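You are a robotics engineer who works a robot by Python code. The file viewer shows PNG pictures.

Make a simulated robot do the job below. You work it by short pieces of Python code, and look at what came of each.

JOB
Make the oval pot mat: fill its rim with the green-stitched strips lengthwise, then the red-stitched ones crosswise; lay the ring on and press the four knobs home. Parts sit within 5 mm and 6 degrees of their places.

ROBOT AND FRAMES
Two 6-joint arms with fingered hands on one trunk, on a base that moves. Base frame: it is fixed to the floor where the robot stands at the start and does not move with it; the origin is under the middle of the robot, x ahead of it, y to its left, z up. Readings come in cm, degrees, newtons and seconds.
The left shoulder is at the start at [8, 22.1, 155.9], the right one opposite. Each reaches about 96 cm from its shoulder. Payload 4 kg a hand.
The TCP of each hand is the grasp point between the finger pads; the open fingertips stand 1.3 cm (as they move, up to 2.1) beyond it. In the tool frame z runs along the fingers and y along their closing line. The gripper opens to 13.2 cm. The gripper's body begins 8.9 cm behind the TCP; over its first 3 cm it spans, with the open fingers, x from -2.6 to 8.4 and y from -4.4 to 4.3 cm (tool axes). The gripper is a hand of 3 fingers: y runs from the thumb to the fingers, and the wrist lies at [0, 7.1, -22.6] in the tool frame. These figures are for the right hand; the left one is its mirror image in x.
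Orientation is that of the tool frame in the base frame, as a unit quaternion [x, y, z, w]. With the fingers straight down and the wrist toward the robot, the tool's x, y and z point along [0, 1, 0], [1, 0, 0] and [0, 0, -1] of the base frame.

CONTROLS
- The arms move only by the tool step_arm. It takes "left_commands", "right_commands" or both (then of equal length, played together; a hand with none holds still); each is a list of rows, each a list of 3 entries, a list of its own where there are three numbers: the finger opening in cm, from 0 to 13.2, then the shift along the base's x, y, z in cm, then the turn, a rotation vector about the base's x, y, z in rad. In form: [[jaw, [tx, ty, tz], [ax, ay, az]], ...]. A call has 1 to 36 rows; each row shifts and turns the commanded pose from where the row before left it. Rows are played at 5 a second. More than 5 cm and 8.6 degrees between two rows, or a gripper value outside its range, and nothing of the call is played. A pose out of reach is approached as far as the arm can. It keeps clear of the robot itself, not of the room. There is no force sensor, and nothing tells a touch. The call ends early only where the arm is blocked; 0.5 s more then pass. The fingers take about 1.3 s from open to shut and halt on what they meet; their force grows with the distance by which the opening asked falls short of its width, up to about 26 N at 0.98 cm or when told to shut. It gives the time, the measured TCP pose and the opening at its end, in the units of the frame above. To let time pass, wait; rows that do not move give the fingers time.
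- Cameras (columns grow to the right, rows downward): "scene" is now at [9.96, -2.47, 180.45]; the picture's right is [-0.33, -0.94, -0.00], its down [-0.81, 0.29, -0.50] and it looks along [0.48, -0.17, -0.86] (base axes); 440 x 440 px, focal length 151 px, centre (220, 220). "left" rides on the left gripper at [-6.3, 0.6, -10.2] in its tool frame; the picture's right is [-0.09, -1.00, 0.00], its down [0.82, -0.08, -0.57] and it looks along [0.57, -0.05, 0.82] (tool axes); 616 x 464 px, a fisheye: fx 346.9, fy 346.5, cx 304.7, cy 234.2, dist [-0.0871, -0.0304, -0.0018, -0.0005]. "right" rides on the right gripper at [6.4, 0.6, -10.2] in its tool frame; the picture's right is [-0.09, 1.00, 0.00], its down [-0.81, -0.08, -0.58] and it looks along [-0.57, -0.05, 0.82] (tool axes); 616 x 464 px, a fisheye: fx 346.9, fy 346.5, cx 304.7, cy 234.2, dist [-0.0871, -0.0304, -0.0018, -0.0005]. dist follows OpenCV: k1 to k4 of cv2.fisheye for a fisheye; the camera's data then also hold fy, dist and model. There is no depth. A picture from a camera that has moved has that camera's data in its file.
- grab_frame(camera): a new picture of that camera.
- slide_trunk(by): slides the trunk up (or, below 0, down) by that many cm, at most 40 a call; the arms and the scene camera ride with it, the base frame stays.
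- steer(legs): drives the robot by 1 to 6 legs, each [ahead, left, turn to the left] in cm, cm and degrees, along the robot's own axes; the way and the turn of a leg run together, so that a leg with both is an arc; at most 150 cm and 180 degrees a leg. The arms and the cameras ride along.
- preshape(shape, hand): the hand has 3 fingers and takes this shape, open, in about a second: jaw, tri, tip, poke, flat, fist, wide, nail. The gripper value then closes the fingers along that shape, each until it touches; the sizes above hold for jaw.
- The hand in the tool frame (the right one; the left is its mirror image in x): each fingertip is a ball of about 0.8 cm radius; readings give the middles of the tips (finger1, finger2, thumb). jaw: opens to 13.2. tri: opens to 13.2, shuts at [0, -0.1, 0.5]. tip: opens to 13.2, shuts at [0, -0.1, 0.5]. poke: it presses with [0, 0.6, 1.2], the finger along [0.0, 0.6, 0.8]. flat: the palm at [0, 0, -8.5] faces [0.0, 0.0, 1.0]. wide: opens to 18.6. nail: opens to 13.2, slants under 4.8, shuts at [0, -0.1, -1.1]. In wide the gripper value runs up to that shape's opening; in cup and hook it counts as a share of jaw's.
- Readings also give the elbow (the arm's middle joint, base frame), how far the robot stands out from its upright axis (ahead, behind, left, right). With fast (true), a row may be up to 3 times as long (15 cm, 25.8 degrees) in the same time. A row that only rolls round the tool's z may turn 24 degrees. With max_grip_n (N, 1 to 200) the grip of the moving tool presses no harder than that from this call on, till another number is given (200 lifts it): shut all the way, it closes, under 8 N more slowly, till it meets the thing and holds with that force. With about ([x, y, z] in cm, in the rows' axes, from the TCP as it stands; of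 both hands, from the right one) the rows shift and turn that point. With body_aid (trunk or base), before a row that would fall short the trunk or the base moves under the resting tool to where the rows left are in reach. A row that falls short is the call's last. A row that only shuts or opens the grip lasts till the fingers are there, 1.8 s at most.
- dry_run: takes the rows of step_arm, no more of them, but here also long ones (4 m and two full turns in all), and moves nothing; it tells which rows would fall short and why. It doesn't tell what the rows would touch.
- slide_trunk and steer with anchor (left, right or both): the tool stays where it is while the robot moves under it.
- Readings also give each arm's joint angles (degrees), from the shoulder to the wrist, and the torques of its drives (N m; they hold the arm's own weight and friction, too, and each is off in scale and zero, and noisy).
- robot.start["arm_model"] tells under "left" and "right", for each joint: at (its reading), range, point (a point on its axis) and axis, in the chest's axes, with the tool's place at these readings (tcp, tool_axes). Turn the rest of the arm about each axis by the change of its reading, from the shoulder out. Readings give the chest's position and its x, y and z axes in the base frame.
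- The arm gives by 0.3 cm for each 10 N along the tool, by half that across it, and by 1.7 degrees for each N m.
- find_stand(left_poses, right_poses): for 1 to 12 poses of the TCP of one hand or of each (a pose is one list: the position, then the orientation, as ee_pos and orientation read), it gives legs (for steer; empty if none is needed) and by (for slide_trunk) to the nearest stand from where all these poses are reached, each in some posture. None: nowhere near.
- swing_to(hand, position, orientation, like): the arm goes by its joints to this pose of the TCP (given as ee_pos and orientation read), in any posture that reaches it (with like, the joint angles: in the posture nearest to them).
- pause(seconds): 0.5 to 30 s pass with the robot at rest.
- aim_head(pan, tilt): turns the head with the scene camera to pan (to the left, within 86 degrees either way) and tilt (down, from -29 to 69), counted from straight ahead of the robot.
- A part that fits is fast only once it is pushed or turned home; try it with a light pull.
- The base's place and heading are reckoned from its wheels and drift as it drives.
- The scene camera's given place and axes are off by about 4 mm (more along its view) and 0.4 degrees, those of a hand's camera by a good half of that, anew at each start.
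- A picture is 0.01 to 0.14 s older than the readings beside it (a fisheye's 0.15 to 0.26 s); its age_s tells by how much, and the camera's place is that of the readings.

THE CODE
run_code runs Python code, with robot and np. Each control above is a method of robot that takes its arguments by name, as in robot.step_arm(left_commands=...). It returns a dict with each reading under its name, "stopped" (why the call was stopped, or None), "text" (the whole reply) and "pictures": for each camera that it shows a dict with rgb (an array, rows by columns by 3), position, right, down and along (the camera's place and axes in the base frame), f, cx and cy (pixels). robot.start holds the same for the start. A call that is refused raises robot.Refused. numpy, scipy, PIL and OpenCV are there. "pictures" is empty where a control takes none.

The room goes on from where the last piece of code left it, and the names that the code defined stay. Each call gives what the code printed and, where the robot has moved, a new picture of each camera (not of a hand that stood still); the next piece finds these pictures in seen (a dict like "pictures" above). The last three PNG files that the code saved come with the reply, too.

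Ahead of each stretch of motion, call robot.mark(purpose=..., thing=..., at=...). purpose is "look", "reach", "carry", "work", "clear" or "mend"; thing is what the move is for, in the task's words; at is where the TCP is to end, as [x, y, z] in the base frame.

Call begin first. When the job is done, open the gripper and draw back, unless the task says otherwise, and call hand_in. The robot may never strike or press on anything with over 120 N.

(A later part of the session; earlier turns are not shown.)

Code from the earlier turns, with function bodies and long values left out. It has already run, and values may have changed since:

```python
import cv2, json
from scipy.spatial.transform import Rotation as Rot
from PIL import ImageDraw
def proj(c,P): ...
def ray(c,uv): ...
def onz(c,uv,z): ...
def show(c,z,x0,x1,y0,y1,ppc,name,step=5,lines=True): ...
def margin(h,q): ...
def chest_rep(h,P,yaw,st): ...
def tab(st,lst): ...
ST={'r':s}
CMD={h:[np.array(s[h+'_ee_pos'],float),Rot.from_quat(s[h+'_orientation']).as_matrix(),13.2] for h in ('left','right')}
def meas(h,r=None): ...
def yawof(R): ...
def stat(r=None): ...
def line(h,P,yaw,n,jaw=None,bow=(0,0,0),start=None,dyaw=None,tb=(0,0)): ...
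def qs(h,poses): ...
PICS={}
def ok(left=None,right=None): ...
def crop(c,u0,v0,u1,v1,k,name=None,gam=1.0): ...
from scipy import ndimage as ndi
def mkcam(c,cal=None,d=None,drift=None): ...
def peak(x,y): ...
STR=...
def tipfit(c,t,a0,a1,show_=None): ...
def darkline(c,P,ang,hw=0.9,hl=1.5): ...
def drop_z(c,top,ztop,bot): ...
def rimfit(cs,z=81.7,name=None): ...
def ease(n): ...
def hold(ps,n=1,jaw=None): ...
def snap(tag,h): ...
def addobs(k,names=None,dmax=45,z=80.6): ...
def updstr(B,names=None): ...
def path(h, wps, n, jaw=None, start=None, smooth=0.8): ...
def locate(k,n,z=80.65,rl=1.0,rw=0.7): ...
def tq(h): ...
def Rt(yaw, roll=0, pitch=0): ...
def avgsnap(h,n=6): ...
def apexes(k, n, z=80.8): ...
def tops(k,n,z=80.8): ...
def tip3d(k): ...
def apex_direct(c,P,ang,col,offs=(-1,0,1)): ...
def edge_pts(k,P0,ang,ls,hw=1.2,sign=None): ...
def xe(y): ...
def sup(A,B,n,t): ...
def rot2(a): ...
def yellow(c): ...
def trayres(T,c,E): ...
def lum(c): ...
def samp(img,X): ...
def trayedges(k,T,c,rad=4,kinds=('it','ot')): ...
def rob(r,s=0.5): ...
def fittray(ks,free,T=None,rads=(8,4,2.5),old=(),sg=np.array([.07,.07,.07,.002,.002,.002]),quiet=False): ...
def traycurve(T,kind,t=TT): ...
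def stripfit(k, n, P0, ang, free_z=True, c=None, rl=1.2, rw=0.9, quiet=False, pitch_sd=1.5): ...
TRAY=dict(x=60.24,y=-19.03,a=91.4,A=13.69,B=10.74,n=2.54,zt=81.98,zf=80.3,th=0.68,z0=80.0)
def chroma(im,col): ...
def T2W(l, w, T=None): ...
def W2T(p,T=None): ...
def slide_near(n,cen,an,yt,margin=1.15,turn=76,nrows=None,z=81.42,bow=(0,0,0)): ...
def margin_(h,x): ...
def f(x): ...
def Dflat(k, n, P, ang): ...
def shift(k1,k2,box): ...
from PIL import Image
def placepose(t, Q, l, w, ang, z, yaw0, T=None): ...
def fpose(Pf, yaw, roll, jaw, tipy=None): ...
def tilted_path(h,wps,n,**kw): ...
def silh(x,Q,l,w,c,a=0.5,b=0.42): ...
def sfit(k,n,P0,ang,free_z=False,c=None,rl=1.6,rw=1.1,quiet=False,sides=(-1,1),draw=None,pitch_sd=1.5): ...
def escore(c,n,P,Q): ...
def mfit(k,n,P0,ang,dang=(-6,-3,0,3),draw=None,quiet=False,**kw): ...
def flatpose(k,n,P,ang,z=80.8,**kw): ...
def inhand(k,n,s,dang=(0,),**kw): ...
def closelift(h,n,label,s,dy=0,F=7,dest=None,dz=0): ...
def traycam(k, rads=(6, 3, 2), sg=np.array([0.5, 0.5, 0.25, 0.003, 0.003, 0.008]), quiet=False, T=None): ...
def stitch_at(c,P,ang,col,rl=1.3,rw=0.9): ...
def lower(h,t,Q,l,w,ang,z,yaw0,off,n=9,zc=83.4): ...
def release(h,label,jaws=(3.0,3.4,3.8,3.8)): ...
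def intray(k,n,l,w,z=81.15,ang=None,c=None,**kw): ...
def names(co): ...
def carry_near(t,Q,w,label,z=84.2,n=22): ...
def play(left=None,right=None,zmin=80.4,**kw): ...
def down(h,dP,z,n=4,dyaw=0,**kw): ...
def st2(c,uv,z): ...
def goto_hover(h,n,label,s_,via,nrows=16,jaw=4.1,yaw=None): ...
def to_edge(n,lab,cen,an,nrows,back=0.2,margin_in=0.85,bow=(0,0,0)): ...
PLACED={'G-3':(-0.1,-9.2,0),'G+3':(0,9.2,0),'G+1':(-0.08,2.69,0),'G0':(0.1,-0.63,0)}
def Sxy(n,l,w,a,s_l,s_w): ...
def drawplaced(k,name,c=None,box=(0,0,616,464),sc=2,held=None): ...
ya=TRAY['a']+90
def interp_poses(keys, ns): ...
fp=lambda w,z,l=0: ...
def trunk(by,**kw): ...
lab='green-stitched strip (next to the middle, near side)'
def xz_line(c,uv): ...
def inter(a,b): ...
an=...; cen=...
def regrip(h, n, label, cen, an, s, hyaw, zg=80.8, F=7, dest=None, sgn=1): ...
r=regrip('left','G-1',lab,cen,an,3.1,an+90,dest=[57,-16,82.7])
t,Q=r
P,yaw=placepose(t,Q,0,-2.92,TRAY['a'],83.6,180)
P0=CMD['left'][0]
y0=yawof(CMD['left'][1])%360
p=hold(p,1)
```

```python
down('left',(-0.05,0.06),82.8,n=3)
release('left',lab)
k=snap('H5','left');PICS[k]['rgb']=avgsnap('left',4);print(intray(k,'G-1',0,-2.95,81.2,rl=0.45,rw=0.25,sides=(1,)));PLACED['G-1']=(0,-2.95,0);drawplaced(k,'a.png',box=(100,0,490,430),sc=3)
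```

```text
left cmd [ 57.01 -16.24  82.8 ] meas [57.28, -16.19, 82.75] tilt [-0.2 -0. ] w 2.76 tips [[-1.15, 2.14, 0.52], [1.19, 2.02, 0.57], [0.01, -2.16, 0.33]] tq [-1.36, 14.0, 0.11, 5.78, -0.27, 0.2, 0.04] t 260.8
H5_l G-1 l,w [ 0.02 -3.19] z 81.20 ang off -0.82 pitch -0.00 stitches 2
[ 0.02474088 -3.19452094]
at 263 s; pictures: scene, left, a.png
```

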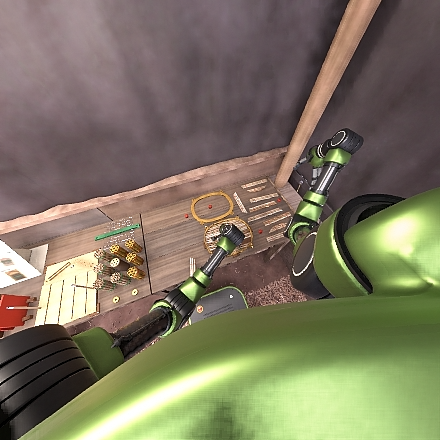

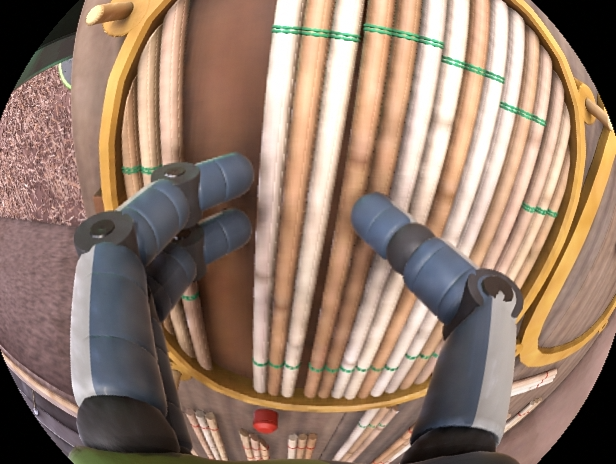

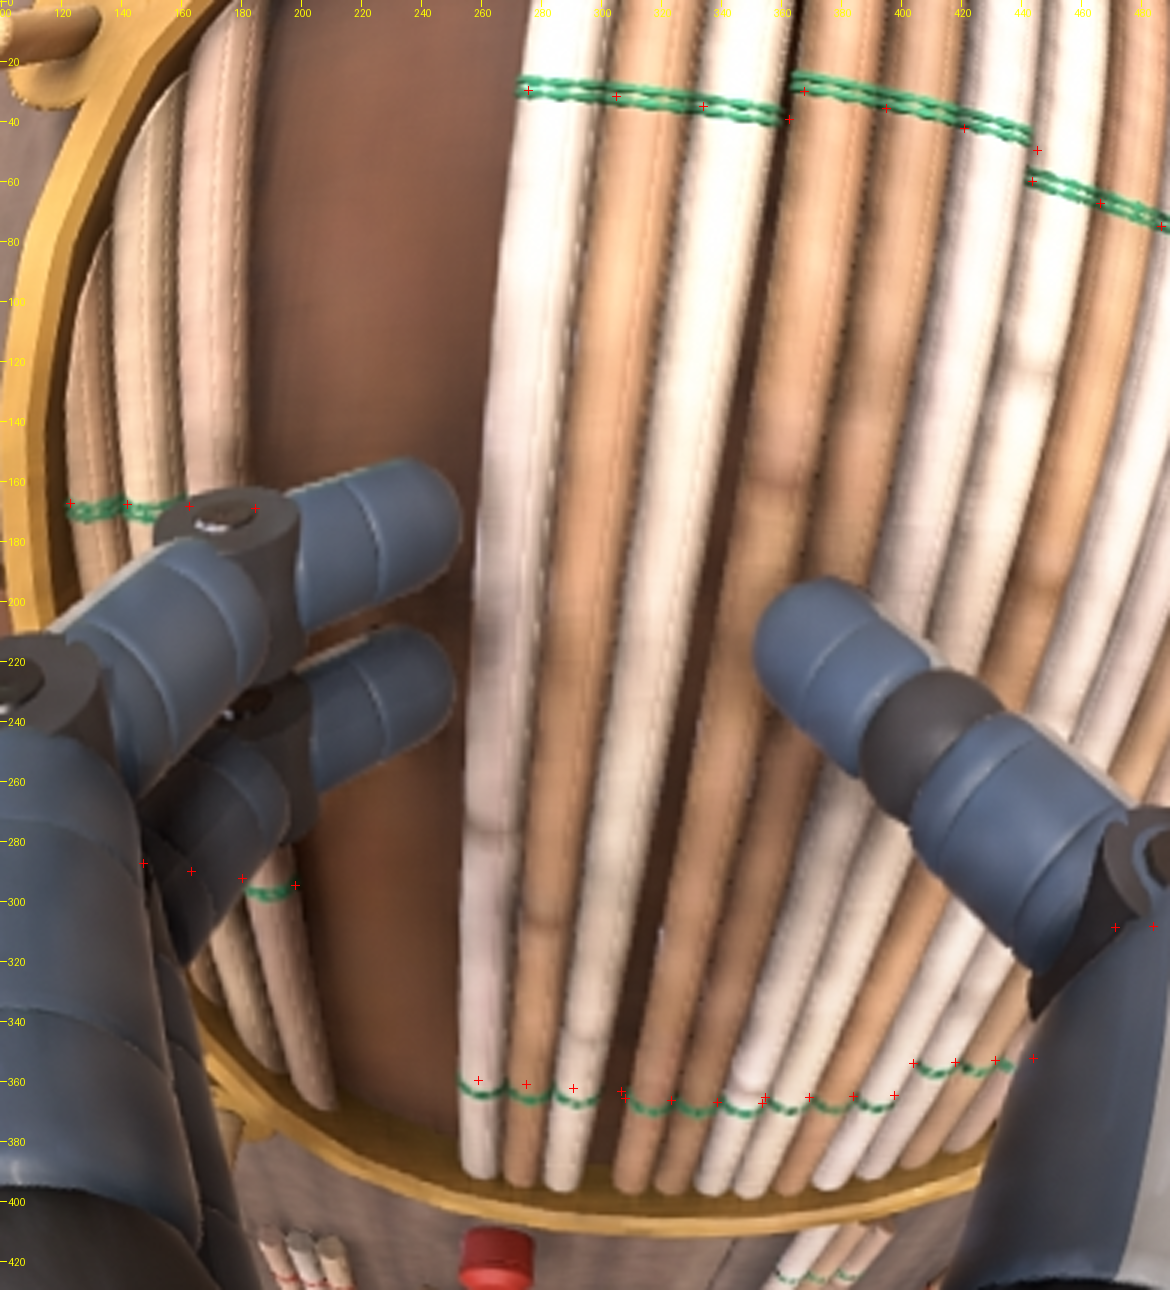

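```python
off=np.array([0.2,-0.03,0]);P0,Rc0,_=CMD['left']
keys=[(P0,Rc0,3.8),(P0+[-0.5,-0.8,0.5],Rt(ya,-6),3.8),fp(-6.1,82.6),fp(-6.1,81.45),fp(-5.7,81.38),fp(-5.1,81.38)]
p=hold(interp_poses(keys,[1,3,2,1,2]),1);print([x[0].round(1).tolist() for x in p])
if ok(p):
    robot.mark(purpose='work',thing='green-stitched strips, pressed together',at=p[-1][0].round(1).tolist())
    play(p);tq('left');k=snap('H6','left');PICS[k]['rgb']=avgsnap('left',4)
    PLACED['G-1']=(0,-2.85,0);drawplaced(k,'a.png',box=(60,0,490,430),sc=3)
```

```text
[[56.6, -17.0, 83.3], [56.4, -17.7, 83.5], [56.3, -18.4, 83.8], [56.2, -19.0, 83.9], [56.2, -19.1, 83.4], [56.3, -19.1, 82.9], [56.6, -19.1, 82.8], [56.9, -19.1, 82.8], [57.2, -19.1, 82.8], [57.2, -19.1, 82.8]]
left cmd [ 57.22 -19.1   82.76] meas [57.4, -19.19, 82.77] tilt [19.1  0.8] w 3.8 tips [[-1.17, 2.73, 0.44], [1.11, 2.7, 0.41], [-0.02, -2.7, 0.4]] tq [-0.56, 13.77, 0.26, 6.71, -0.63, 0.1, -0.06] t 268.5
at 269 s; pictures: scene, left, a.png
```

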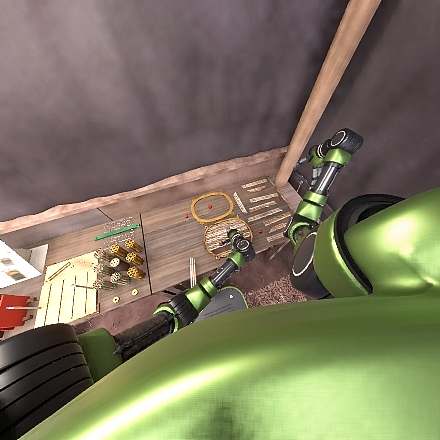

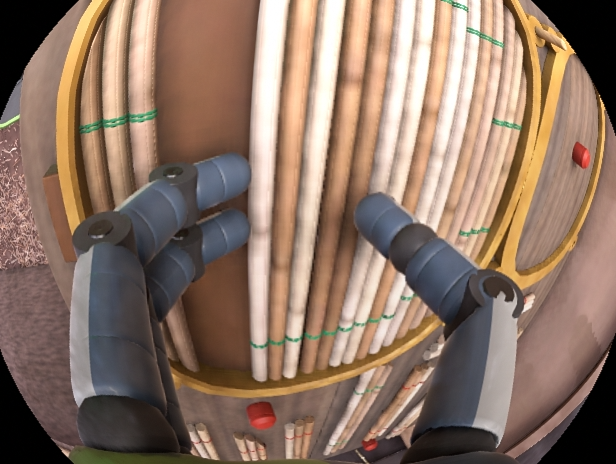

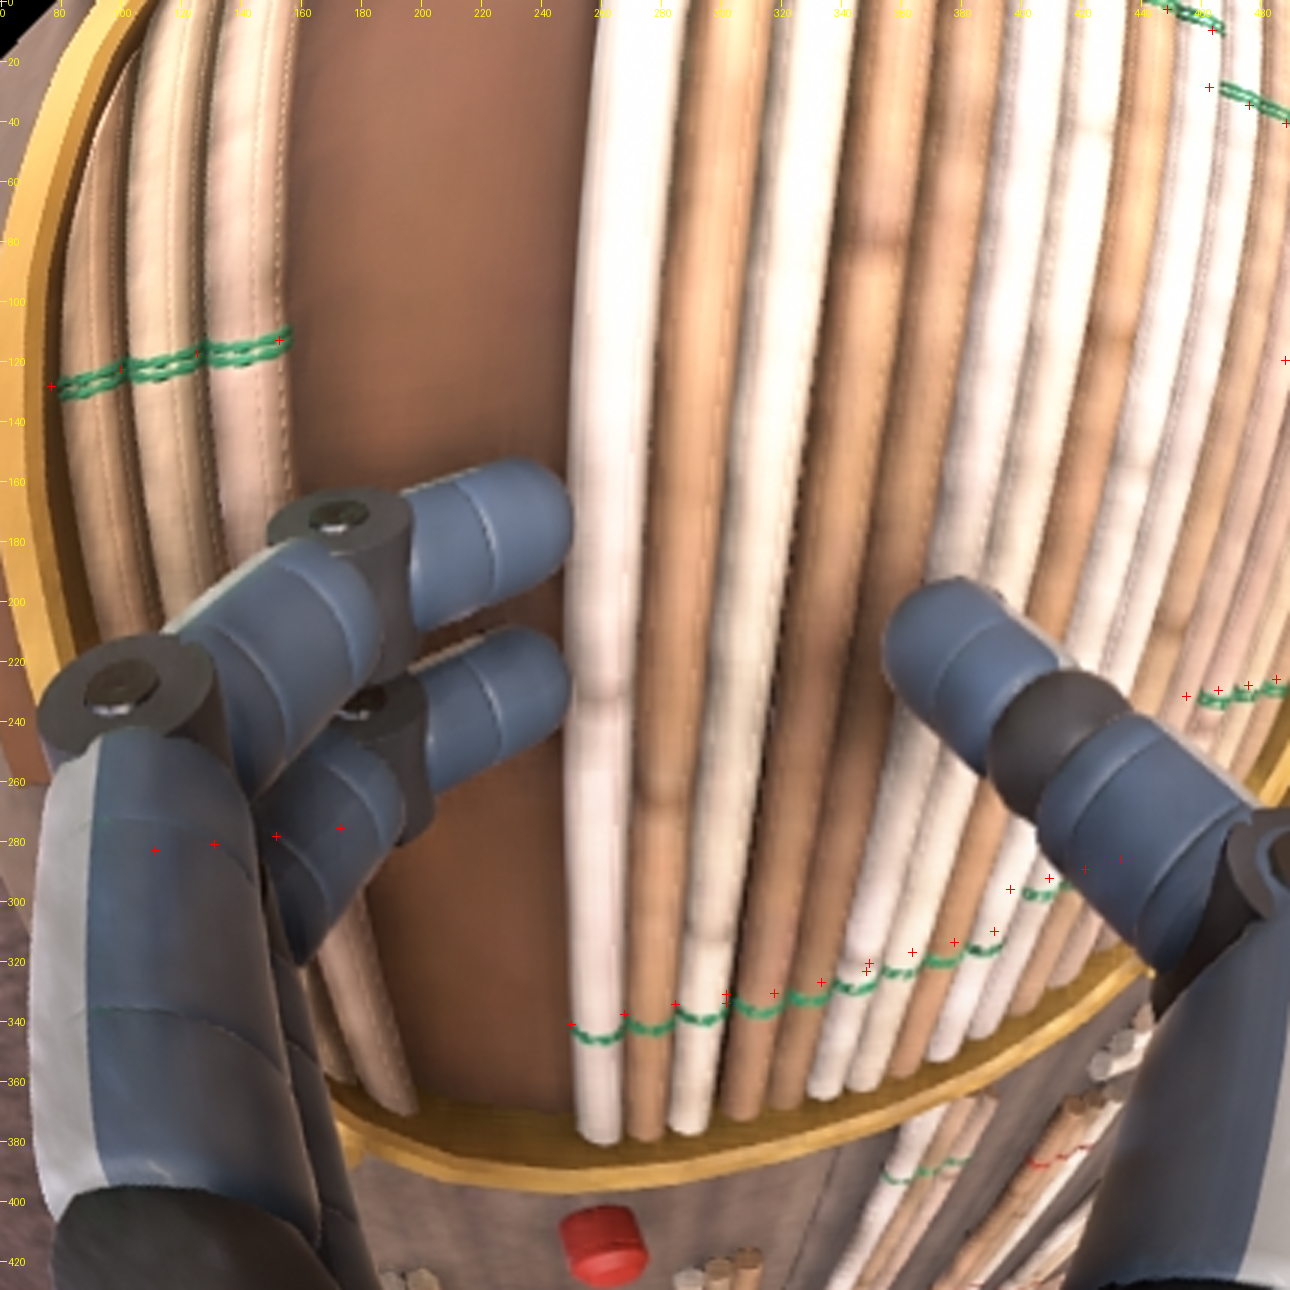

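```python
cs=dict(robot.grab_frame(camera='scene')['pictures']['scene']);cs['rgb']=(255*(avgsnap('scene',12)/255.)**0.7).astype(np.uint8)
im=crop(cs,255,120,375,280,8);d=ImageDraw.Draw(im)
f_=lambda P:tuple(((proj(cs,np.array(P,float))-[255,120])+.5)*8)
for y in (-67,-75,-80,-85,-90):
    d.line([f_((x,y,77)) for x in (40,60,80,100)],fill='cyan');d.text(f_((60,y,77)),str(y),fill='cyan')
im.save('a.png')
k=snap('W2','right');PICS[k]['rgb']=avgsnap('right',6);cr=mkcam(PICS[k]);show(cr,77,35,105,-85,-55,14,'b.png')
print([k for k in PICS if k.endswith('_r') or k.endswith('_s')])
for k in PICS:
    if k.endswith('_r'): print(k,np.round(PICS[k]['position'],1),np.round(PICS[k]['along'],2))
```

```text
['a_r', 'b_r', 'c_r', 'c_s', 's_r', 'd_r', 'r2_r', 'u_r', 'B1_r', 'W1_r', 'W2_r']
a_r [ 43.6 -58.3 104.8] [-0.14 -0.57 -0.81]
b_r [ 59.6 -50.6 104.6] [-0.14 -0.56 -0.81]
c_r [ 65.6 -60.4 113.4] [ 0.05  0.57 -0.82]
s_r [ 42.5 -59.  104.3] [-0.05 -0.57 -0.82]
d_r [ 65.6 -60.4 113.3] [ 0.05  0.57 -0.82]
r2_r [ 65.6 -60.3 113.3] [ 0.05  0.57 -0.82]
u_r [ 65.8 -67.7 128.3] [ 0.05  0.57 -0.82]
B1_r [ 66.  -67.7 128.3] [ 0.05  0.57 -0.82]
W1_r [ 65.9 -67.8 119.9] [ 0.05  0.57 -0.82]
W2_r [ 65.9 -67.8 119.8] [ 0.05  0.57 -0.82]
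at 269 s; pictures: a.png, b.png
```

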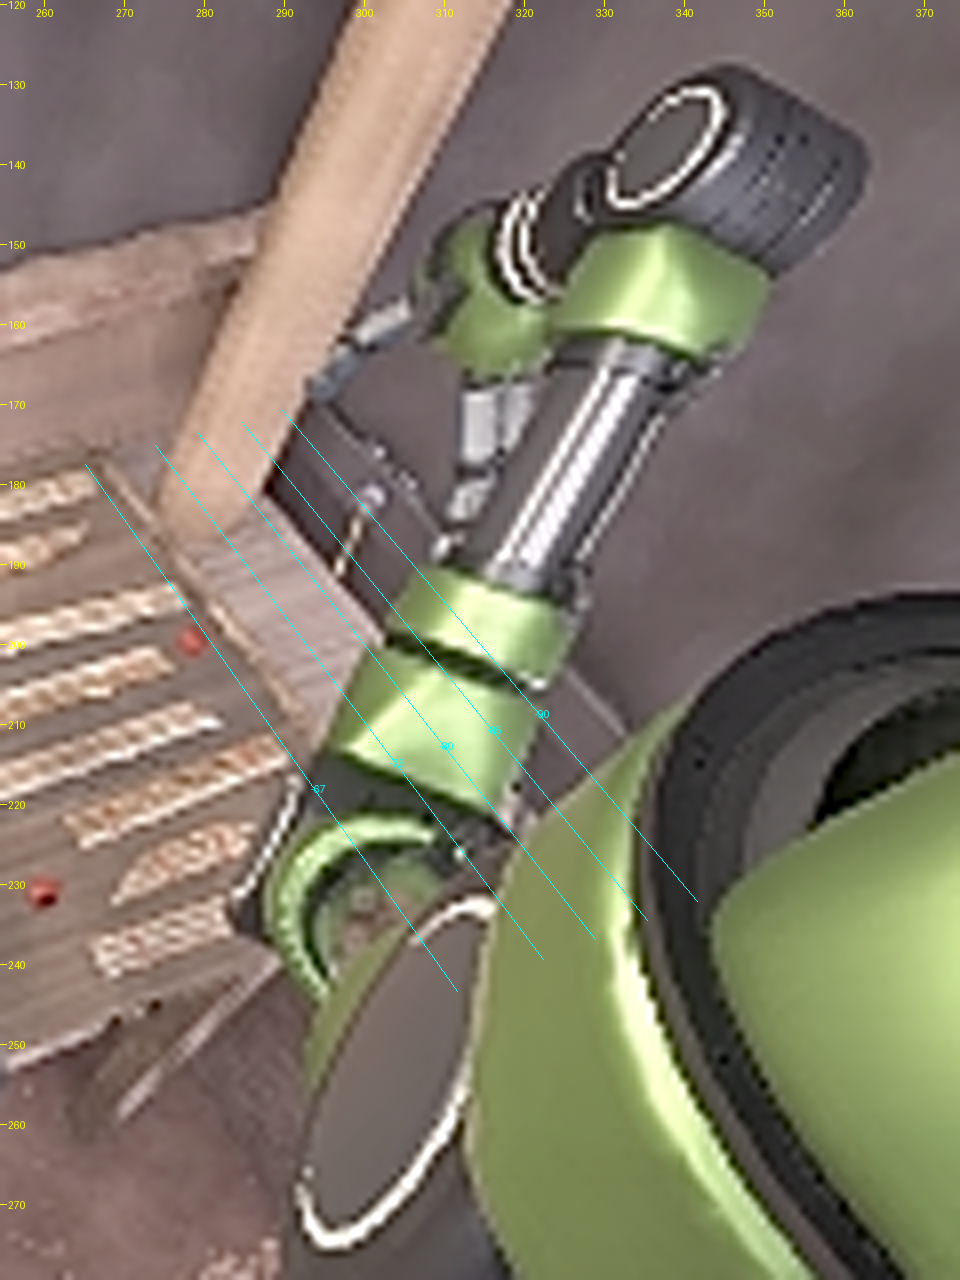

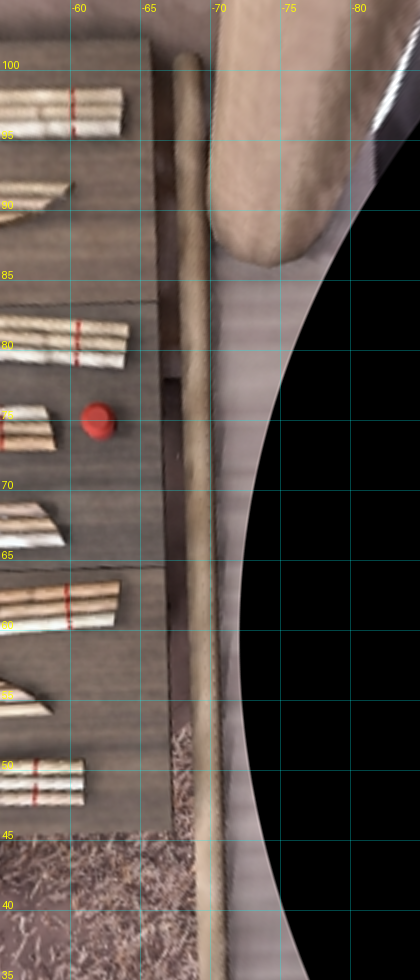

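```python
for k,nm in (('a_r','a.png'),('b_r','b.png')):
    crop(PICS[k],0,0,616,464,2,nm,gam=0.7)
```

```text
at 269 s; pictures: a.png, b.png
```

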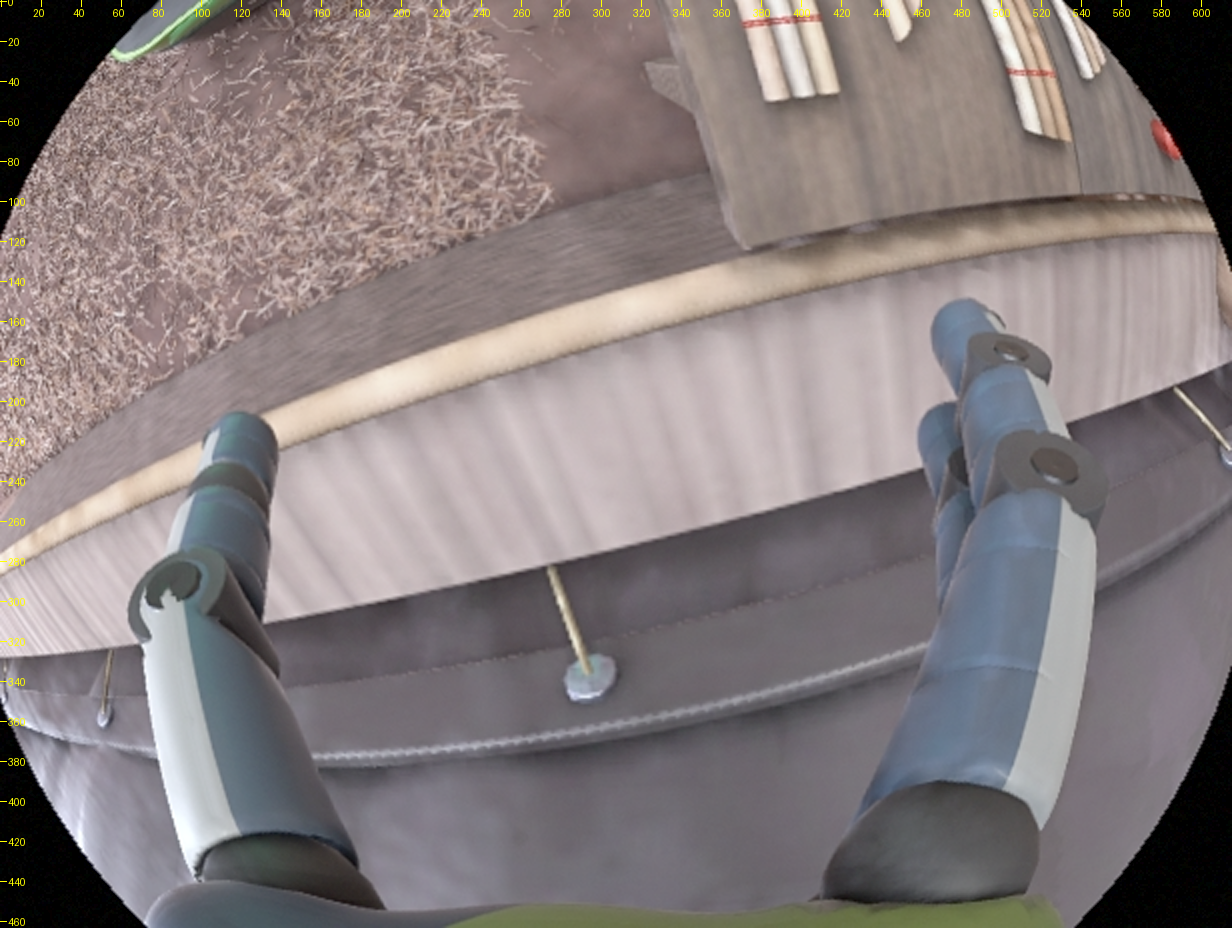

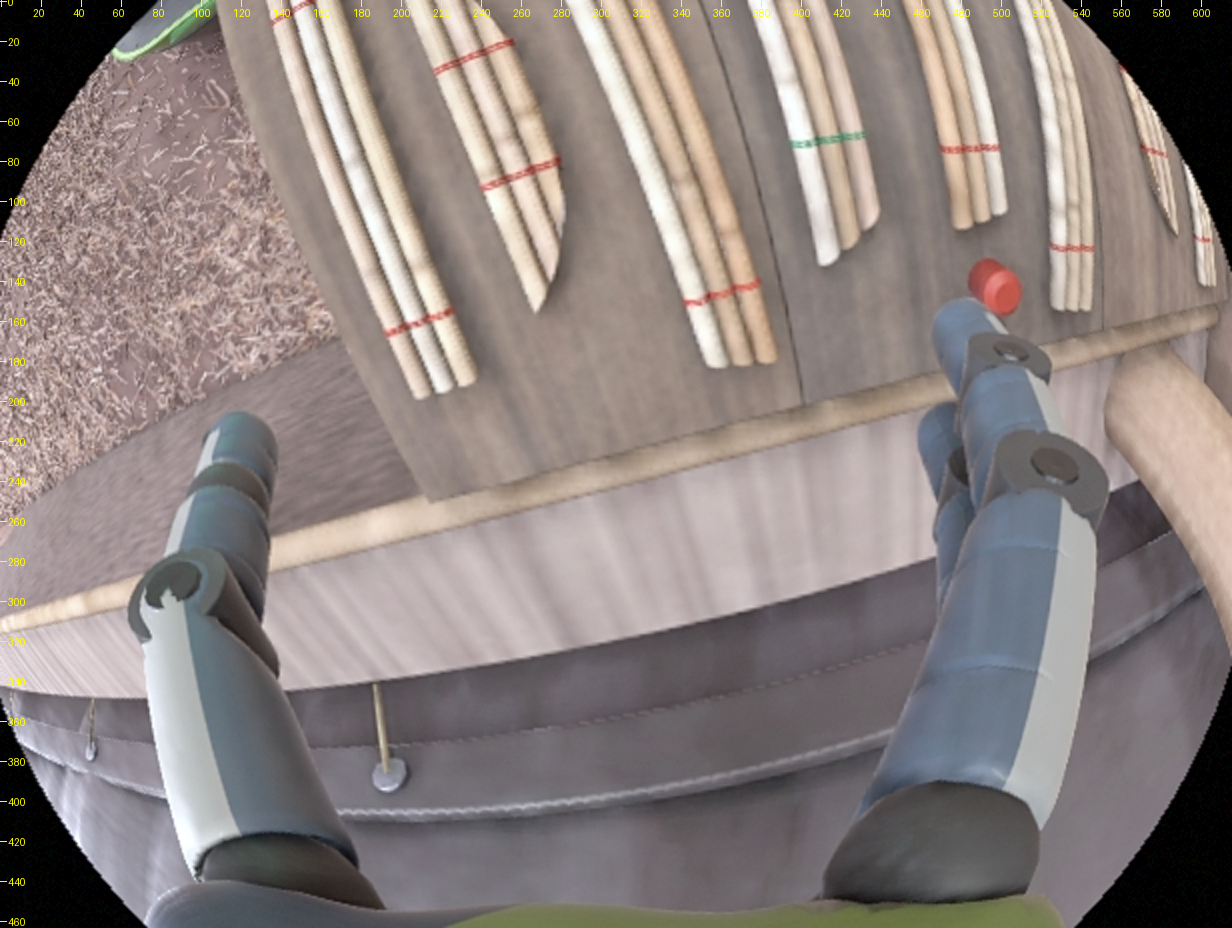

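```python
def tri2(c1,u1,c2,u2):
    p1,p2=np.array(c1['position']),np.array(c2['position']);d1,d2=ray(c1,np.array(u1,float)),ray(c2,np.array(u2,float))
    t=np.linalg.lstsq(np.c_[d1,-d2],p2-p1,rcond=None)[0];a,b=p1+t[0]*d1,p2+t[1]*d2;return ((a+b)/2).round(1),round(float(np.linalg.norm(a-b)),2)
ca,cb=mkcam(PICS['a_r']),mkcam(PICS['b_r'])
print('eyelet',tri2(ca,(295,338),cb,(194,386)),tri2(ca,(52,358),cb,(45,376)))
print('eyelet 2',tri2(ca,(614,227),cs,(301,181.5)))
def yz(c,u): 
    d=ray(c,np.array(u,float));p=np.array(c['position']);return np.array([p[1]-0.026*(p[0]-50),p[2]]),np.array([d[1]-0.026*d[0],d[2]])
print('rail near side',inter(yz(ca,(300,145)),yz(cr,(330,27))),'rail far side',inter(yz(ca,(300,166)),yz(cr,(330,11))))
print('ledge far edge',inter(yz(ca,(330,269)),yz(cb,(400,296))),inter(yz(ca,(330,269)),yz(cs,(295,190))))
for z in (77,80): print(z,onz(ca,np.array([330.,269]),z).round(1),onz(ca,np.array([300.,166]),z).round(1))
print('hem',inter(yz(ca,(300,362)),yz(cb,(300,403))))
```

```text
eyelet (array([ 36. , -84.6,  83.9]), 0.26) (array([-12.8, -88. ,  82.8]), 0.03)
eyelet 2 (array([ 81.7, -84. ,  84. ]), 0.67)
rail near side [-68.5  76.6] rail far side [-70.8  75.6]
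ledge far edge [-84.6  74.7] [-78.3  81.9]
77 [ 40.5 -82.8  77. ] [ 40.7 -70.5  77. ]
80 [ 40.9 -80.2  80. ] [ 41.  -69.2  80. ]
hem [-81.   89.3]
at 269 s; pictures: none, as the robot has not moved
```

```python
G={'G2b pick':[('right',(67.2,-47.4,81.4),181.5),('right',(67.6,-68.6,80.8),181.5)],
 'G2b place':[('right',(54.2,-16,82.8),361.5),('right',(54.2,-16,85),361.5),('right',(57,-25,87),330)],
 'near reds':[('right',(50.6,-51,85),180),('right',(50.6,-69,80.8),180),('right',(61.5,-68.8,80.8),182)],
 'mid reds':[('right',(73.6,-49.5,81.4),181),('right',(79.7,-54,81.4),177),('right',(81.9,-36,81.4),271.8),('right',(81.9,-36,85),271.8)],
 'far reds':[('right',(88.2,-53.1,81.4),179.5),('right',(92.2,-53.6,81.4),180)],
 'place reds':[('right',(63.5,-31.2,83.5),271.5),('right',(63.5,-31.2,86),271.5),('right',(63,-6.8,83.5),271.5)],
 'R3a right':[('right',(43.2,7.1,80.8),258),('right',(43.2,7.1,85),258),('right',(57.4,-28.3,83.5),271.5),('right',(57.4,-28.3,86),271.5)],
 'R3a left':[('left',(43.2,7.1,80.8),258),('left',(43.2,7.1,85),258),('left',(57.4,-28.3,83.5),271.5),('left',(57.4,-28.3,86),271.5)],
 'yaw0 R1a':[('right',(79.7,-54,81.4),-3),('right',(79.7,-54,85),-3)]}
def zrange(lst,x,y,th,mm=4):
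    zs=[]
    for z in np.arange(124,158.1,2):
        good=True
        for h,P,yaw in lst:
            q,L=chest_rep(h,P,yaw,(x,y,z,th))
            if q is None or L>71.2 or margin(h,q)<mm: good=False;break
        if good: zs.append(int(z))
    return '%d-%d'%(zs[0],zs[-1]) if zs else '   -   '
print(list(G))
for x,y,th in [(17,0.3,0),(17,-8,0),(17,-14,0),(17,-20,0),(17,-26,0),(17,-14,15),(17,-20,15),(14,-20,0),(20,-14,0),(20,-20,0),(17,-28,15)]:
    print((x,y,th),[zrange(v,x,y,th) for v in G.values()])
```

```text
['G2b pick', 'G2b place', 'near reds', 'mid reds', 'far reds', 'place reds', 'R3a right', 'R3a left', 'yaw0 R1a']
(17, 0.3, 0) ['124-142', '   -   ', '124-146', '134-138', '   -   ', '146-158', '146-158', '   -   ', '   -   ']
(17, -8, 0) ['124-150', '   -   ', '124-154', '132-142', '124-132', '140-158', '140-158', '   -   ', '   -   ']
(17, -14, 0) ['124-154', '158-158', '126-158', '128-144', '124-136', '136-158', '134-158', '150-150', '   -   ']
(17, -20, 0) ['140-158', '156-158', '130-158', '136-144', '132-138', '132-158', '144-158', '152-156', '   -   ']
(17, -26, 0) ['   -   ', '152-156', '146-158', '   -   ', '   -   ', '128-154', '152-152', '154-158', '   -   ']
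(17, -14, 15) ['124-156', '158-158', '128-158', '134-150', '124-142', '140-158', '158-158', '   -   ', '   -   ']
(17, -20, 15) ['124-158', '156-158', '132-158', '132-152', '124-146', '134-158', '   -   ', '148-150', '   -   ']
(14, -20, 0) ['144-156', '154-158', '126-158', '138-140', '132-132', '132-156', '130-156', '150-154', '   -   ']
(20, -14, 0) ['124-156', '158-158', '130-158', '132-148', '124-140', '136-158', '148-158', '152-152', '   -   ']
(20, -20, 0) ['136-158', '156-158', '132-158', '134-148', '132-144', '132-158', '158-158', '154-158', '   -   ']
(17, -28, 15) ['   -   ', '152-158', '136-158', '   -   ', '   -   ', '128-158', '   -   ', '150-156', '   -   ']
at 269 s; pictures: none, as the robot has not moved
```

```python
PICS['W2_r']['rgb']=avgsnap('right',16);cr=mkcam(PICS['W2_r'])
ims=[]
for n in ('R0','R1a','R1b','R2b'):
    x,y,a_=STR[n][:3];r_=sfit('W2_r',n,(x,y,80.8),a_,c=cr,rl=1.0,rw=0.7);P_,Q_=r_[0],r_[1]
    L=np.arange(-12,12,1/40);W=np.arange(-2.5,2.5,1/40);X=P_+L[:,None,None]*Q_[:,0]+W[None,:,None]*Q_[:,1]-[0,0,0.1];uv=proj(cr,X).astype(np.float32)
    im=cv2.remap(cr['rgb'],uv[...,0],uv[...,1],cv2.INTER_CUBIC);ims.append(im[::-1,::-1])
    g=im.astype(float).mean(2);out=[]
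    for w in (1,0,-1):
        pr=g[:,np.abs(W-w)<0.15].mean(1);d_=np.gradient(ndi.gaussian_filter1d(pr,3));m1=(L<-9)&(L>-11.5);m2=(L>9)&(L<11.5)
        out.append((peak(L[m1],d_[m1])[0],peak(L[m2],-d_[m2])[0]))
    print(n,'canes from -x to +x: ends',np.round(out,2).tolist(),'lengths',[round(b-a,2) for a,b in out])
Image.fromarray(np.concatenate(ims,1)).save('a.png')
```

```text
W2_r R0 top centre [ 50.36 -51.07  80.8 ] ang 90.22 pitch 0.00 roll -0.00 stitches 2 edges 63 med 0.64 mad 0.64
R0 canes from -x to +x: ends [[-10.47, 10.64], [-10.46, 10.55], [-10.45, 10.69]] lengths [np.float64(21.11), np.float64(21.01), np.float64(21.14)]
W2_r R1a top centre [ 79.82 -53.97  80.8 ] ang 86.00 pitch 0.00 roll -0.00 stitches 2 edges 64 med 0.29 mad 0.29
R1a canes from -x to +x: ends [[-10.31, 10.44], [-10.36, 10.45], [-10.43, 10.61]] lengths [np.float64(20.75), np.float64(20.81), np.float64(21.04)]
W2_r R1b top centre [ 94.38 -53.63  80.8 ] ang 91.26 pitch -0.00 roll 0.00 stitches 1 edges 55 med 0.27 mad 0.27
R1b canes from -x to +x: ends [[-10.31, 10.38], [-10.43, 10.99], [-10.42, 9.35]] lengths [np.float64(20.69), np.float64(21.43), np.float64(19.78)]
W2_r R2b top centre [ 73.52 -49.51  80.8 ] ang 91.72 pitch 0.00 roll 0.00 stitches 1 edges 56 med 0.36 mad 0.59
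R2b canes from -x to +x: ends [[-10.04, 10.43], [-9.86, 10.27], [-9.61, 9.95]] lengths [np.float64(20.47), np.float64(20.13), np.float64(19.56)]
at 269 s; pictures: a.png
```

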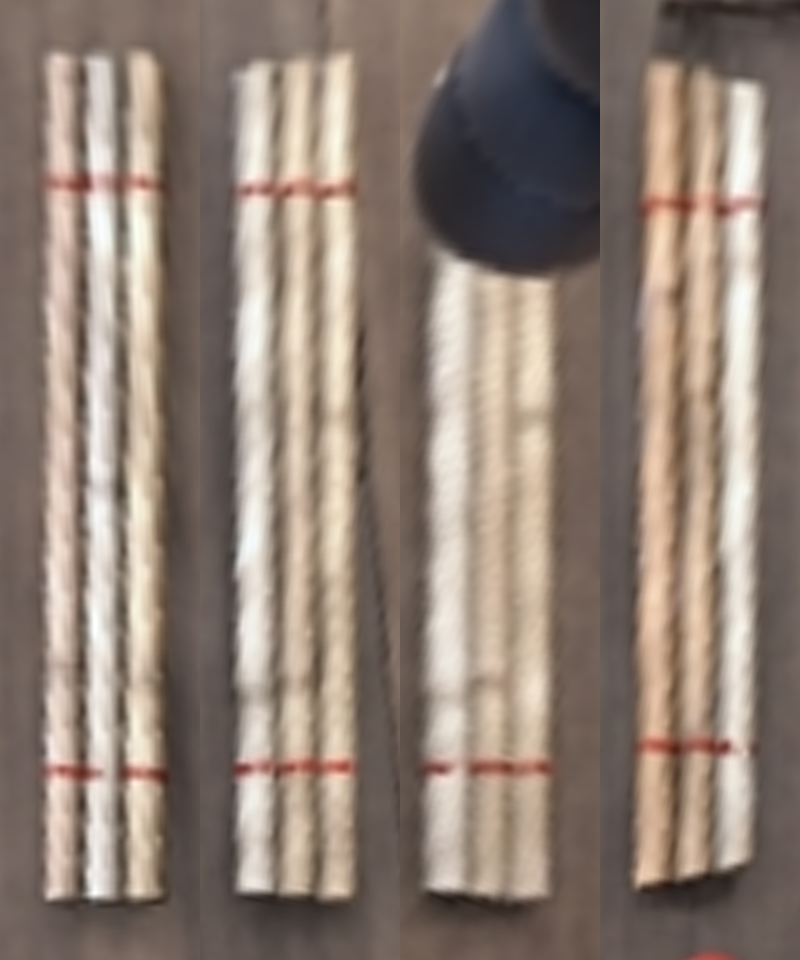

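```python
tab((17,-15,158,0),G['G2b place']);tab((17,-15,151.3,0),G['G2b pick']+G['near reds'])
lab='last green-stitched strip'
P0,Rc0,_=CMD['left']
keys=[(P0,Rc0,3.8),(P0+[-0.4,0,0.8],Rc0,3.8),(P0+[-1.0,2,6],Rt(188,-12),3.8),(np.array([52,14,94]),Rt(225,0),4),(np.array([44,42,97]),Rt(272,0),4)]
pl=interp_poses(keys,[1,3,9,11])
pr=line('right',(67.2,-32.4,93),181.5,len(pl),jaw=4.1)
print(min(margin_('left',x) for x in qs('left',pl)),min(margin_('right',x) for x in qs('right',pr)))
print(ok(pl,pr))
```

```text
(17, -15, 158, 0)
   right (54.2, -16, 82.8) 361.5 [ -30   13   53   18 -102   26] L67.6 m13
   right (54.2, -16, 85) 361.5 [ -30   11   60   19 -107   28] L65.9 m8
   right (57, -25, 87) 330 [ -12    5   72   27 -107   43] L62.5 m8
(17, -15, 151.3, 0)
   right (67.2, -47.4, 81.4) 181.5 [ 17   1  79  17 -42 153] L60.2 m19
   right (67.6, -68.6, 80.8) 181.5 [ 42  20  51  37 -47 117] L68.0 m49
   right (50.6, -51, 85) 180 [ 37 -21 105  28 -53 132] L49.8 m40
   right (50.6, -69, 80.8) 180 [ 59   1  77  39 -62 107] L60.8 m48
   right (61.5, -68.8, 80.8) 182 [ 47  12  63  37 -53 114] L65.1 m58
3.7 8.5
True
at 269 s; pictures: scene
```

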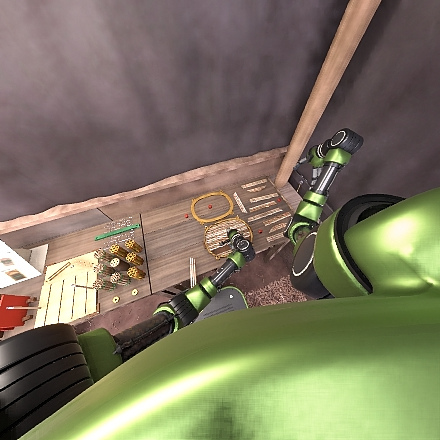

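```python
robot.mark(purpose='reach',thing=lab,at=[67.2,-47.4,81.4])
play(pl,pr);trunk(11)
b0=np.array(ST['r']['robot x, y, heading']);r=robot.steer(legs=[[0,-15,0]]);ST['r']=r;print(r['stopped'],b0,r['robot x, y, heading']);stat()
def rebase(b0,b1):
    Rz=Rot.from_euler('z',b1[2]-b0[2],degrees=True).as_matrix()
    for h in ('left','right'):
        CMD[h][0]=Rz@(CMD[h][0]-[b0[0],b0[1],0])+[b1[0],b1[1],0];CMD[h][1]=Rz@CMD[h][1];print(h,'cmd',CMD[h][0].round(2),'meas',meas(h)[0],'yaw %.2f %.2f'%(yawof(CMD[h][1]),yawof(meas(h)[1])))
rebase(b0,np.array(r['robot x, y, heading']))
k=snap('J1','right');PICS[k]['rgb']=avgsnap('right',8)
```

```text
left cmd [ 44.  42. 108.] meas [ 44.16  41.99 107.85]
right cmd [ 67.2 -32.4 104. ] meas [ 67.17 -32.4  103.96]
chest [16.79, 0.43, 151.34] None
None [16.39  0.2  -0.1 ] [16.42, -14.96, -0.6]
left [ 44.    26.49 107.98] yaw -87.8 tilt [-0.3 -0.2] w 4.06 q [32.5, -16.4, 0.0, 141.0, -34.2, -100.2, -134.0]
right [ 67.11 -47.94 103.97] yaw -178.9 tilt [ 0. -0.] w 4.14 q [16.8, 2.0, 0.0, 116.0, 11.8, -79.5, 163.6]
t 278.2 chest [16.59, -15.1, 151.22] base [16.42, -14.96, -0.6] stopped None
left cmd [ 44.39  26.6  108.  ] meas [ 44.    26.49 107.98] yaw -88.50 -87.82
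right cmd [ 66.94 -48.   104.  ] meas [ 67.11 -47.94 103.97] yaw -179.00 -178.87
at 278 s; pictures: scene, right, left
```

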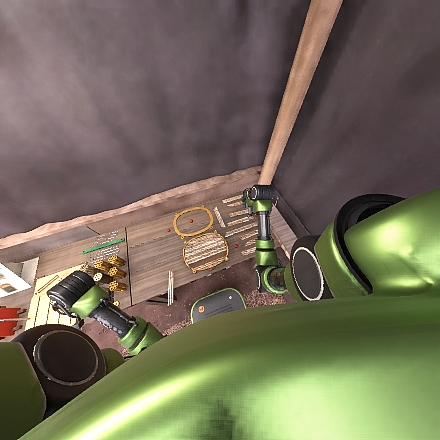

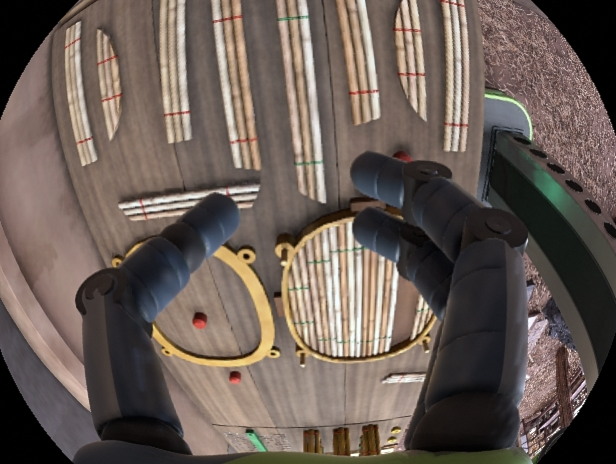

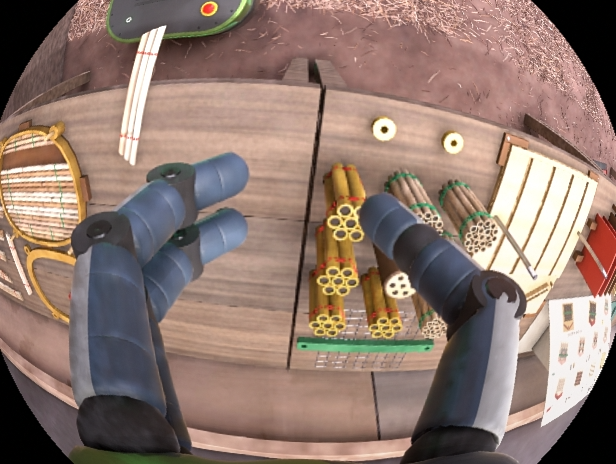

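```python
k='J1_r';c=mkcam(PICS[k]);A_=[];B_=[]
for n in ('G2b','R2b','R4a','R4b','R1a','R2a','R0','R1b','R3b'):
    x,y,a_=STR[n][:3];r_=sfit(k,n,(x,y,80.8),a_,rl=1.2,rw=0.9,quiet=True);r0=sfit('W2_r',n,(x,y,80.8),a_,rl=1.2,rw=0.9,quiet=True)
    f_=lambda r:np.degrees(np.arctan2(r[1][1,0],r[1][0,0]))
    print(n,r_[0][:2].round(2),round(f_(r_),2),r_[3],'| before',r0[0][:2].round(2),round(f_(r0),2),r0[3],'| d',(r_[0]-r0[0])[:2].round(2),round(f_(r_)-f_(r0),2))
print(fittray([k],['x','y','a'],rads=(6,3,2))[0]);print(fittray(['W2_r'],['x','y','a'],rads=(6,3,2))[0])
kl=snap('J1','left');PICS[kl]['rgb']=avgsnap('left',8);sfit(kl,'R3a',(46.17,6.48,80.8),168.2);print(fittray([kl],['x','y'],rads=(6,3,2))[0])
```

```text
G2b [ 66.91 -47.94] 91.5 2 | before [ 67.1 -47.4] 92.24 2 | d [-0.2  -0.53] -0.74
R2b [ 73.35 -49.97] 90.53 2 | before [ 73.52 -49.51] 91.72 1 | d [-0.18 -0.46] -1.18
R4a [ 55.84 -52.14] 92.67 2 | before [ 55.95 -51.6 ] 93.11 2 | d [-0.11 -0.54] -0.44
R4b [ 88.19 -53.69] 89.42 2 | before [ 88.24 -53.17] 89.86 2 | d [-0.05 -0.52] -0.44
R1a [ 79.63 -54.6 ] 86.04 1 | before [ 79.82 -53.97] 86.0 2 | d [-0.19 -0.63] 0.04
R2a [ 61.24 -54.34] 93.22 1 | before [ 61.45 -53.8 ] 94.79 2 | d [-0.21 -0.54] -1.57
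R0 [ 50.2  -51.57] 90.33 2 | before [ 50.36 -51.07] 90.25 2 | d [-0.17 -0.5 ] 0.08
R1b [ 94.15 -54.22] 90.87 2 | before [ 94.38 -53.63] 91.26 1 | d [-0.23 -0.59] -0.39
R3b [ 81.64 -36.15] 0.37 1 | before [ 81.78 -35.72] 2.07 2 | d [-0.14 -0.43] -1.69
{'x': 60.08, 'y': -19.55, 'a': 91.43} drift [0. 0. 0.] {'J1_r': (72, 0.26, [0.0, 0.0, -0.0])}
{'x': np.float64(60.07559056059366), 'y': np.float64(-19.55151235364723), 'a': np.float64(91.43495943871604), 'A': 13.7, 'B': 10.72, 'n': 2.56, 'zt': 81.97, 'zf': 80.3, 'th': 0.68, 'z0': 80.0}
{'x': 60.16, 'y': -19.02, 'a': 91.11} drift [0. 0. 0.] {'W2_r': (68, 0.21, [0.0, 0.0, -0.01])}
{'x': np.float64(60.15797519578745), 'y': np.float64(-19.02365229288855), 'a': np.float64(91.11137928874648), 'A': 13.7, 'B': 10.72, 'n': 2.56, 'zt': 81.97, 'zf': 80.3, 'th': 0.68, 'z0': 80.0}
J1_l R3a top centre [46.11  5.83 80.8 ] ang 169.09 pitch -0.00 roll -0.00 stitches 2 edges 40 med 0.40 mad 0.67
{'x': 60.26, 'y': -19.48} drift [0. 0. 0.] {'J1_l': (138, 0.37, [0.0, -0.0, 0.01])}
{'x': np.float64(60.26073460141883), 'y': np.float64(-19.483976865550993), 'a': 91.55, 'A': 13.7, 'B': 10.72, 'n': 2.56, 'zt': 81.97, 'zf': 80.3, 'th': 0.68, 'z0': 80.0}
at 278 s; pictures: none, as the robot has not moved
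```

```python
TRAY.update(x=60.12,y=-19.55,a=91.5)
for n in ('R2b','R4a','R4b','R1a','R2a','R0','R1b','R3b','G2b'): STR[n][0]-=0.17;STR[n][1]-=0.53
STR['R3a'][:3]=[46.08,5.9,168.3]
def xe(y): return 44.95-0.023*y
def ye(x): return -67.7+0.03*(x-50)
CMD['right'][0]=CMD['right'][0]+[0.15,0.05,0]
H=np.array([66.95,-47.95,85.0]);p=hold(line('right',H,181.7,9,jaw=4.1),1)
if ok(right=p):
    play(right=p);tq('right');k=snap('J2','right');PICS[k]['rgb']=avgsnap('right',3);cen,an=flatpose(k,'G2b',H[:2],91.7,dang=(0,),draw='a.png');print(cen,an)
    for n in ('R2a','R2b'): flatpose(k,n,STR[n][:2],STR[n][2],dang=(0,))
```

```text
right cmd [ 66.95 -47.95  85.  ] meas [66.73, -47.79, 84.94] tilt [ 0.2 -0.2] w 4.16 tips [[1.22, 2.79, 0.55], [-1.22, 2.79, 0.6], [-0.04, -2.97, 0.38]] tq [1.0, 7.19, -1.12, 7.34, 0.44, 0.72, 0.0] t 280.4
score 0.35 J2_r G2b top centre [ 66.91 -47.81  80.8 ] ang 91.11 pitch 0.00 roll -0.00 stitches 1 edges 61 med 1.45 mad 1.45
[ 67.0402417  -47.97720679  80.79998308] 91.11203059080147
score 0.19 J2_r R2a top centre [ 61.33 -53.73  80.8 ] ang 96.65 pitch 0.00 roll -0.00 stitches 0 edges 17 med 0.36 mad 0.66
score 0.32 J2_r R2b top centre [ 73.32 -49.58  80.8 ] ang 90.72 pitch -0.00 roll 0.00 stitches 1 edges 48 med 0.51 mad 0.51
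at 280 s; pictures: scene, right, a.png
```

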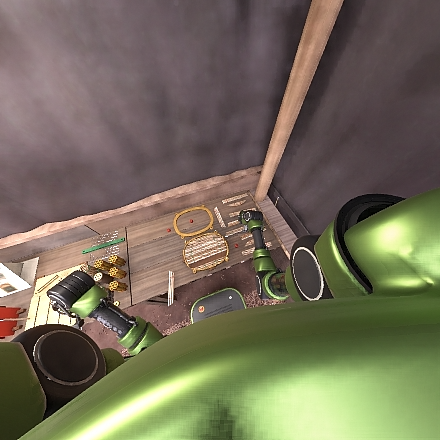

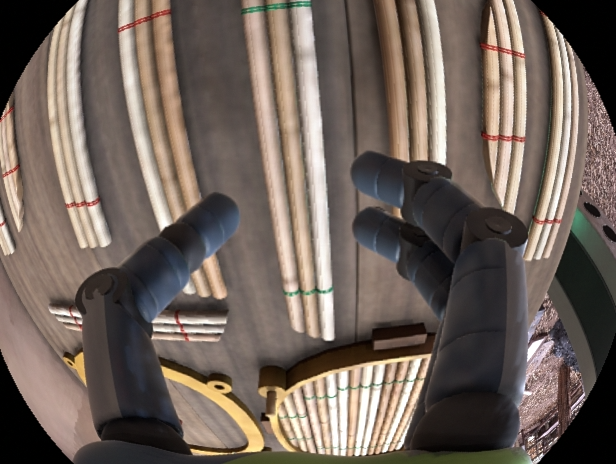

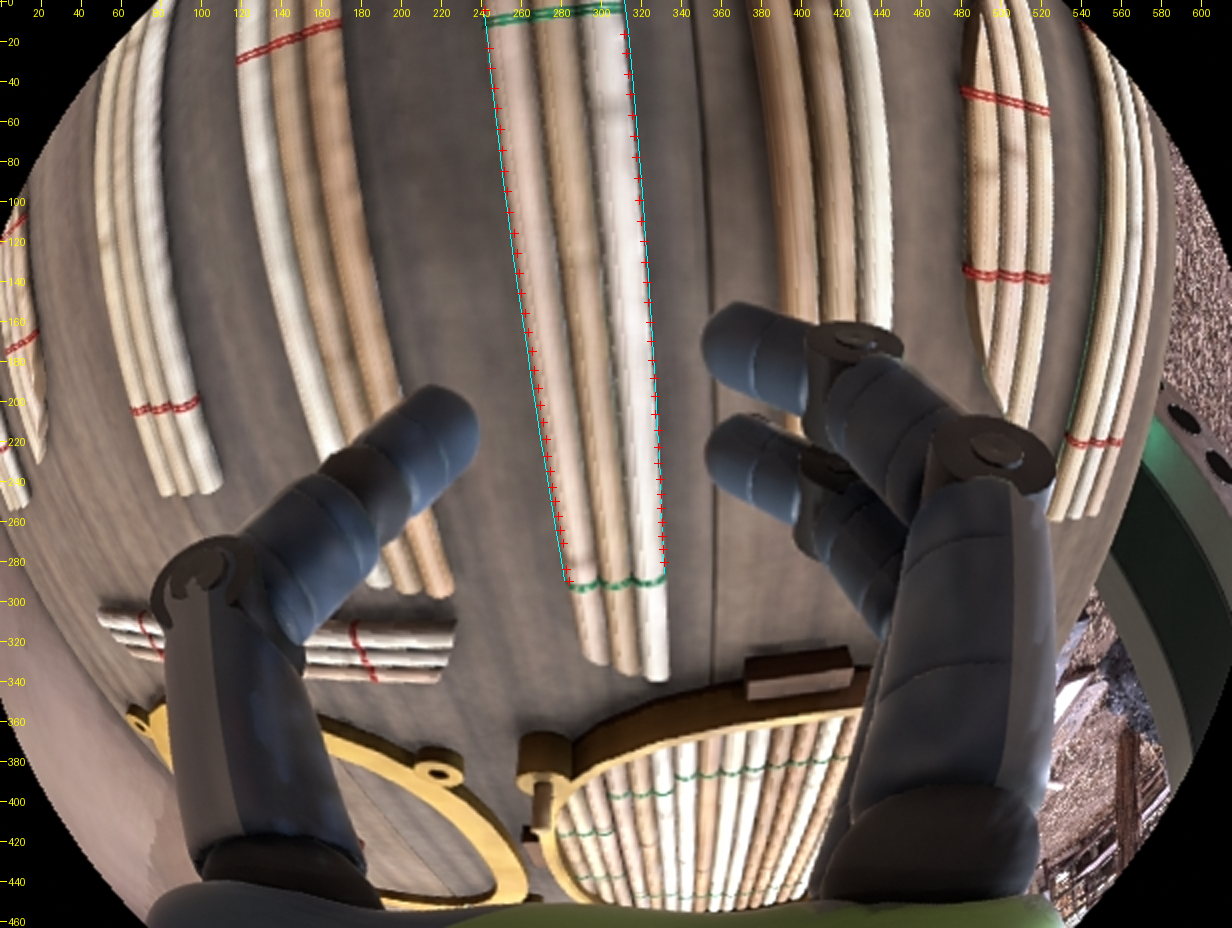

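```python
def at_right_edge(n,h='right',guess=91.7):
    k=snap('edge',h);P=CMD[h][0];r_=mfit(k,n,(P[0],P[1]+0.2,80.8),guess,dang=(-4,-2,0,2,4),draw='a.png');c=r_[2];an=np.degrees(np.arctan2(r_[1][1,0],r_[1][0,0]))
    e=np.array(edge_pts(k,(P[0],ye(P[0])),1.7,(-9,-8,-7,7,8,9),hw=0.7));ey=np.median(e[:,1]-0.03*(e[:,0]-r_[0][0])) if len(e) else ye(P[0])
    print('tcp',c['tcp'].round(2),'edge pts',e.tolist(),'edge %.2f (map %.2f)'%(ey,ye(r_[0][0])),'margin %.2f'%(r_[0][1]-ey));return r_[0],an,c
def slide_right(n,lab,cen,an,xt,via=(),nrows=12,mg=1.05,yaw=181.7,z=81.42):
    h='right';a=line(h,(cen[0],cen[1],z),an+90,5,jaw=CMD[h][2]);b=hold(a,1,jaw=0);end=np.array([xt,ye(xt)+mg,z])
    p=hold(b+path(h,[((*v[:2],z),v[2],0) for v in via]+[(end,yaw,0)],nrows,start=b[-1]),1)
    print('joint margin',min(margin_(h,x) for x in qs(h,p)))
    if not ok(right=p): raise RuntimeError('reach')
    robot.mark(purpose='carry',thing=lab+', to the table edge for a deeper grip',at=end.round(1).tolist())
    play(right=p,max_grip_n=4);tq(h);return at_right_edge(n)
cen,an,c=slide_right('G2b',lab,cen,91.3,68.05,via=[(67.9,-57,181.6)])
```

```text
joint margin 18.4
right cmd [ 68.05 -66.11  81.42] meas [67.96, -65.8, 81.43] tilt [ 0.2 -0.2] w 2.58 tips [[1.19, 1.99, 0.56], [-1.18, 1.94, 0.58], [0.03, -2.18, 0.38]] tq [1.79, 10.96, -1.12, 5.82, 0.19, 0.6, -0.09] t 285.5
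score 0.35 edge_r G2b top centre [ 68.1 -65.5  80.8] ang 91.76 pitch 0.00 roll -0.00 stitches 1 edges 51 med -0.19 mad 1.72
tcp [ 68.02 -65.87  81.46] edge pts [[59.05, -67.4], [60.05, -67.37], [61.05, -67.35], [75.05, -66.95], [76.05, -66.93], [77.05, -66.9]] edge -67.15 (map -67.16) margin 1.64
at 286 s; pictures: scene, right, a.png
```

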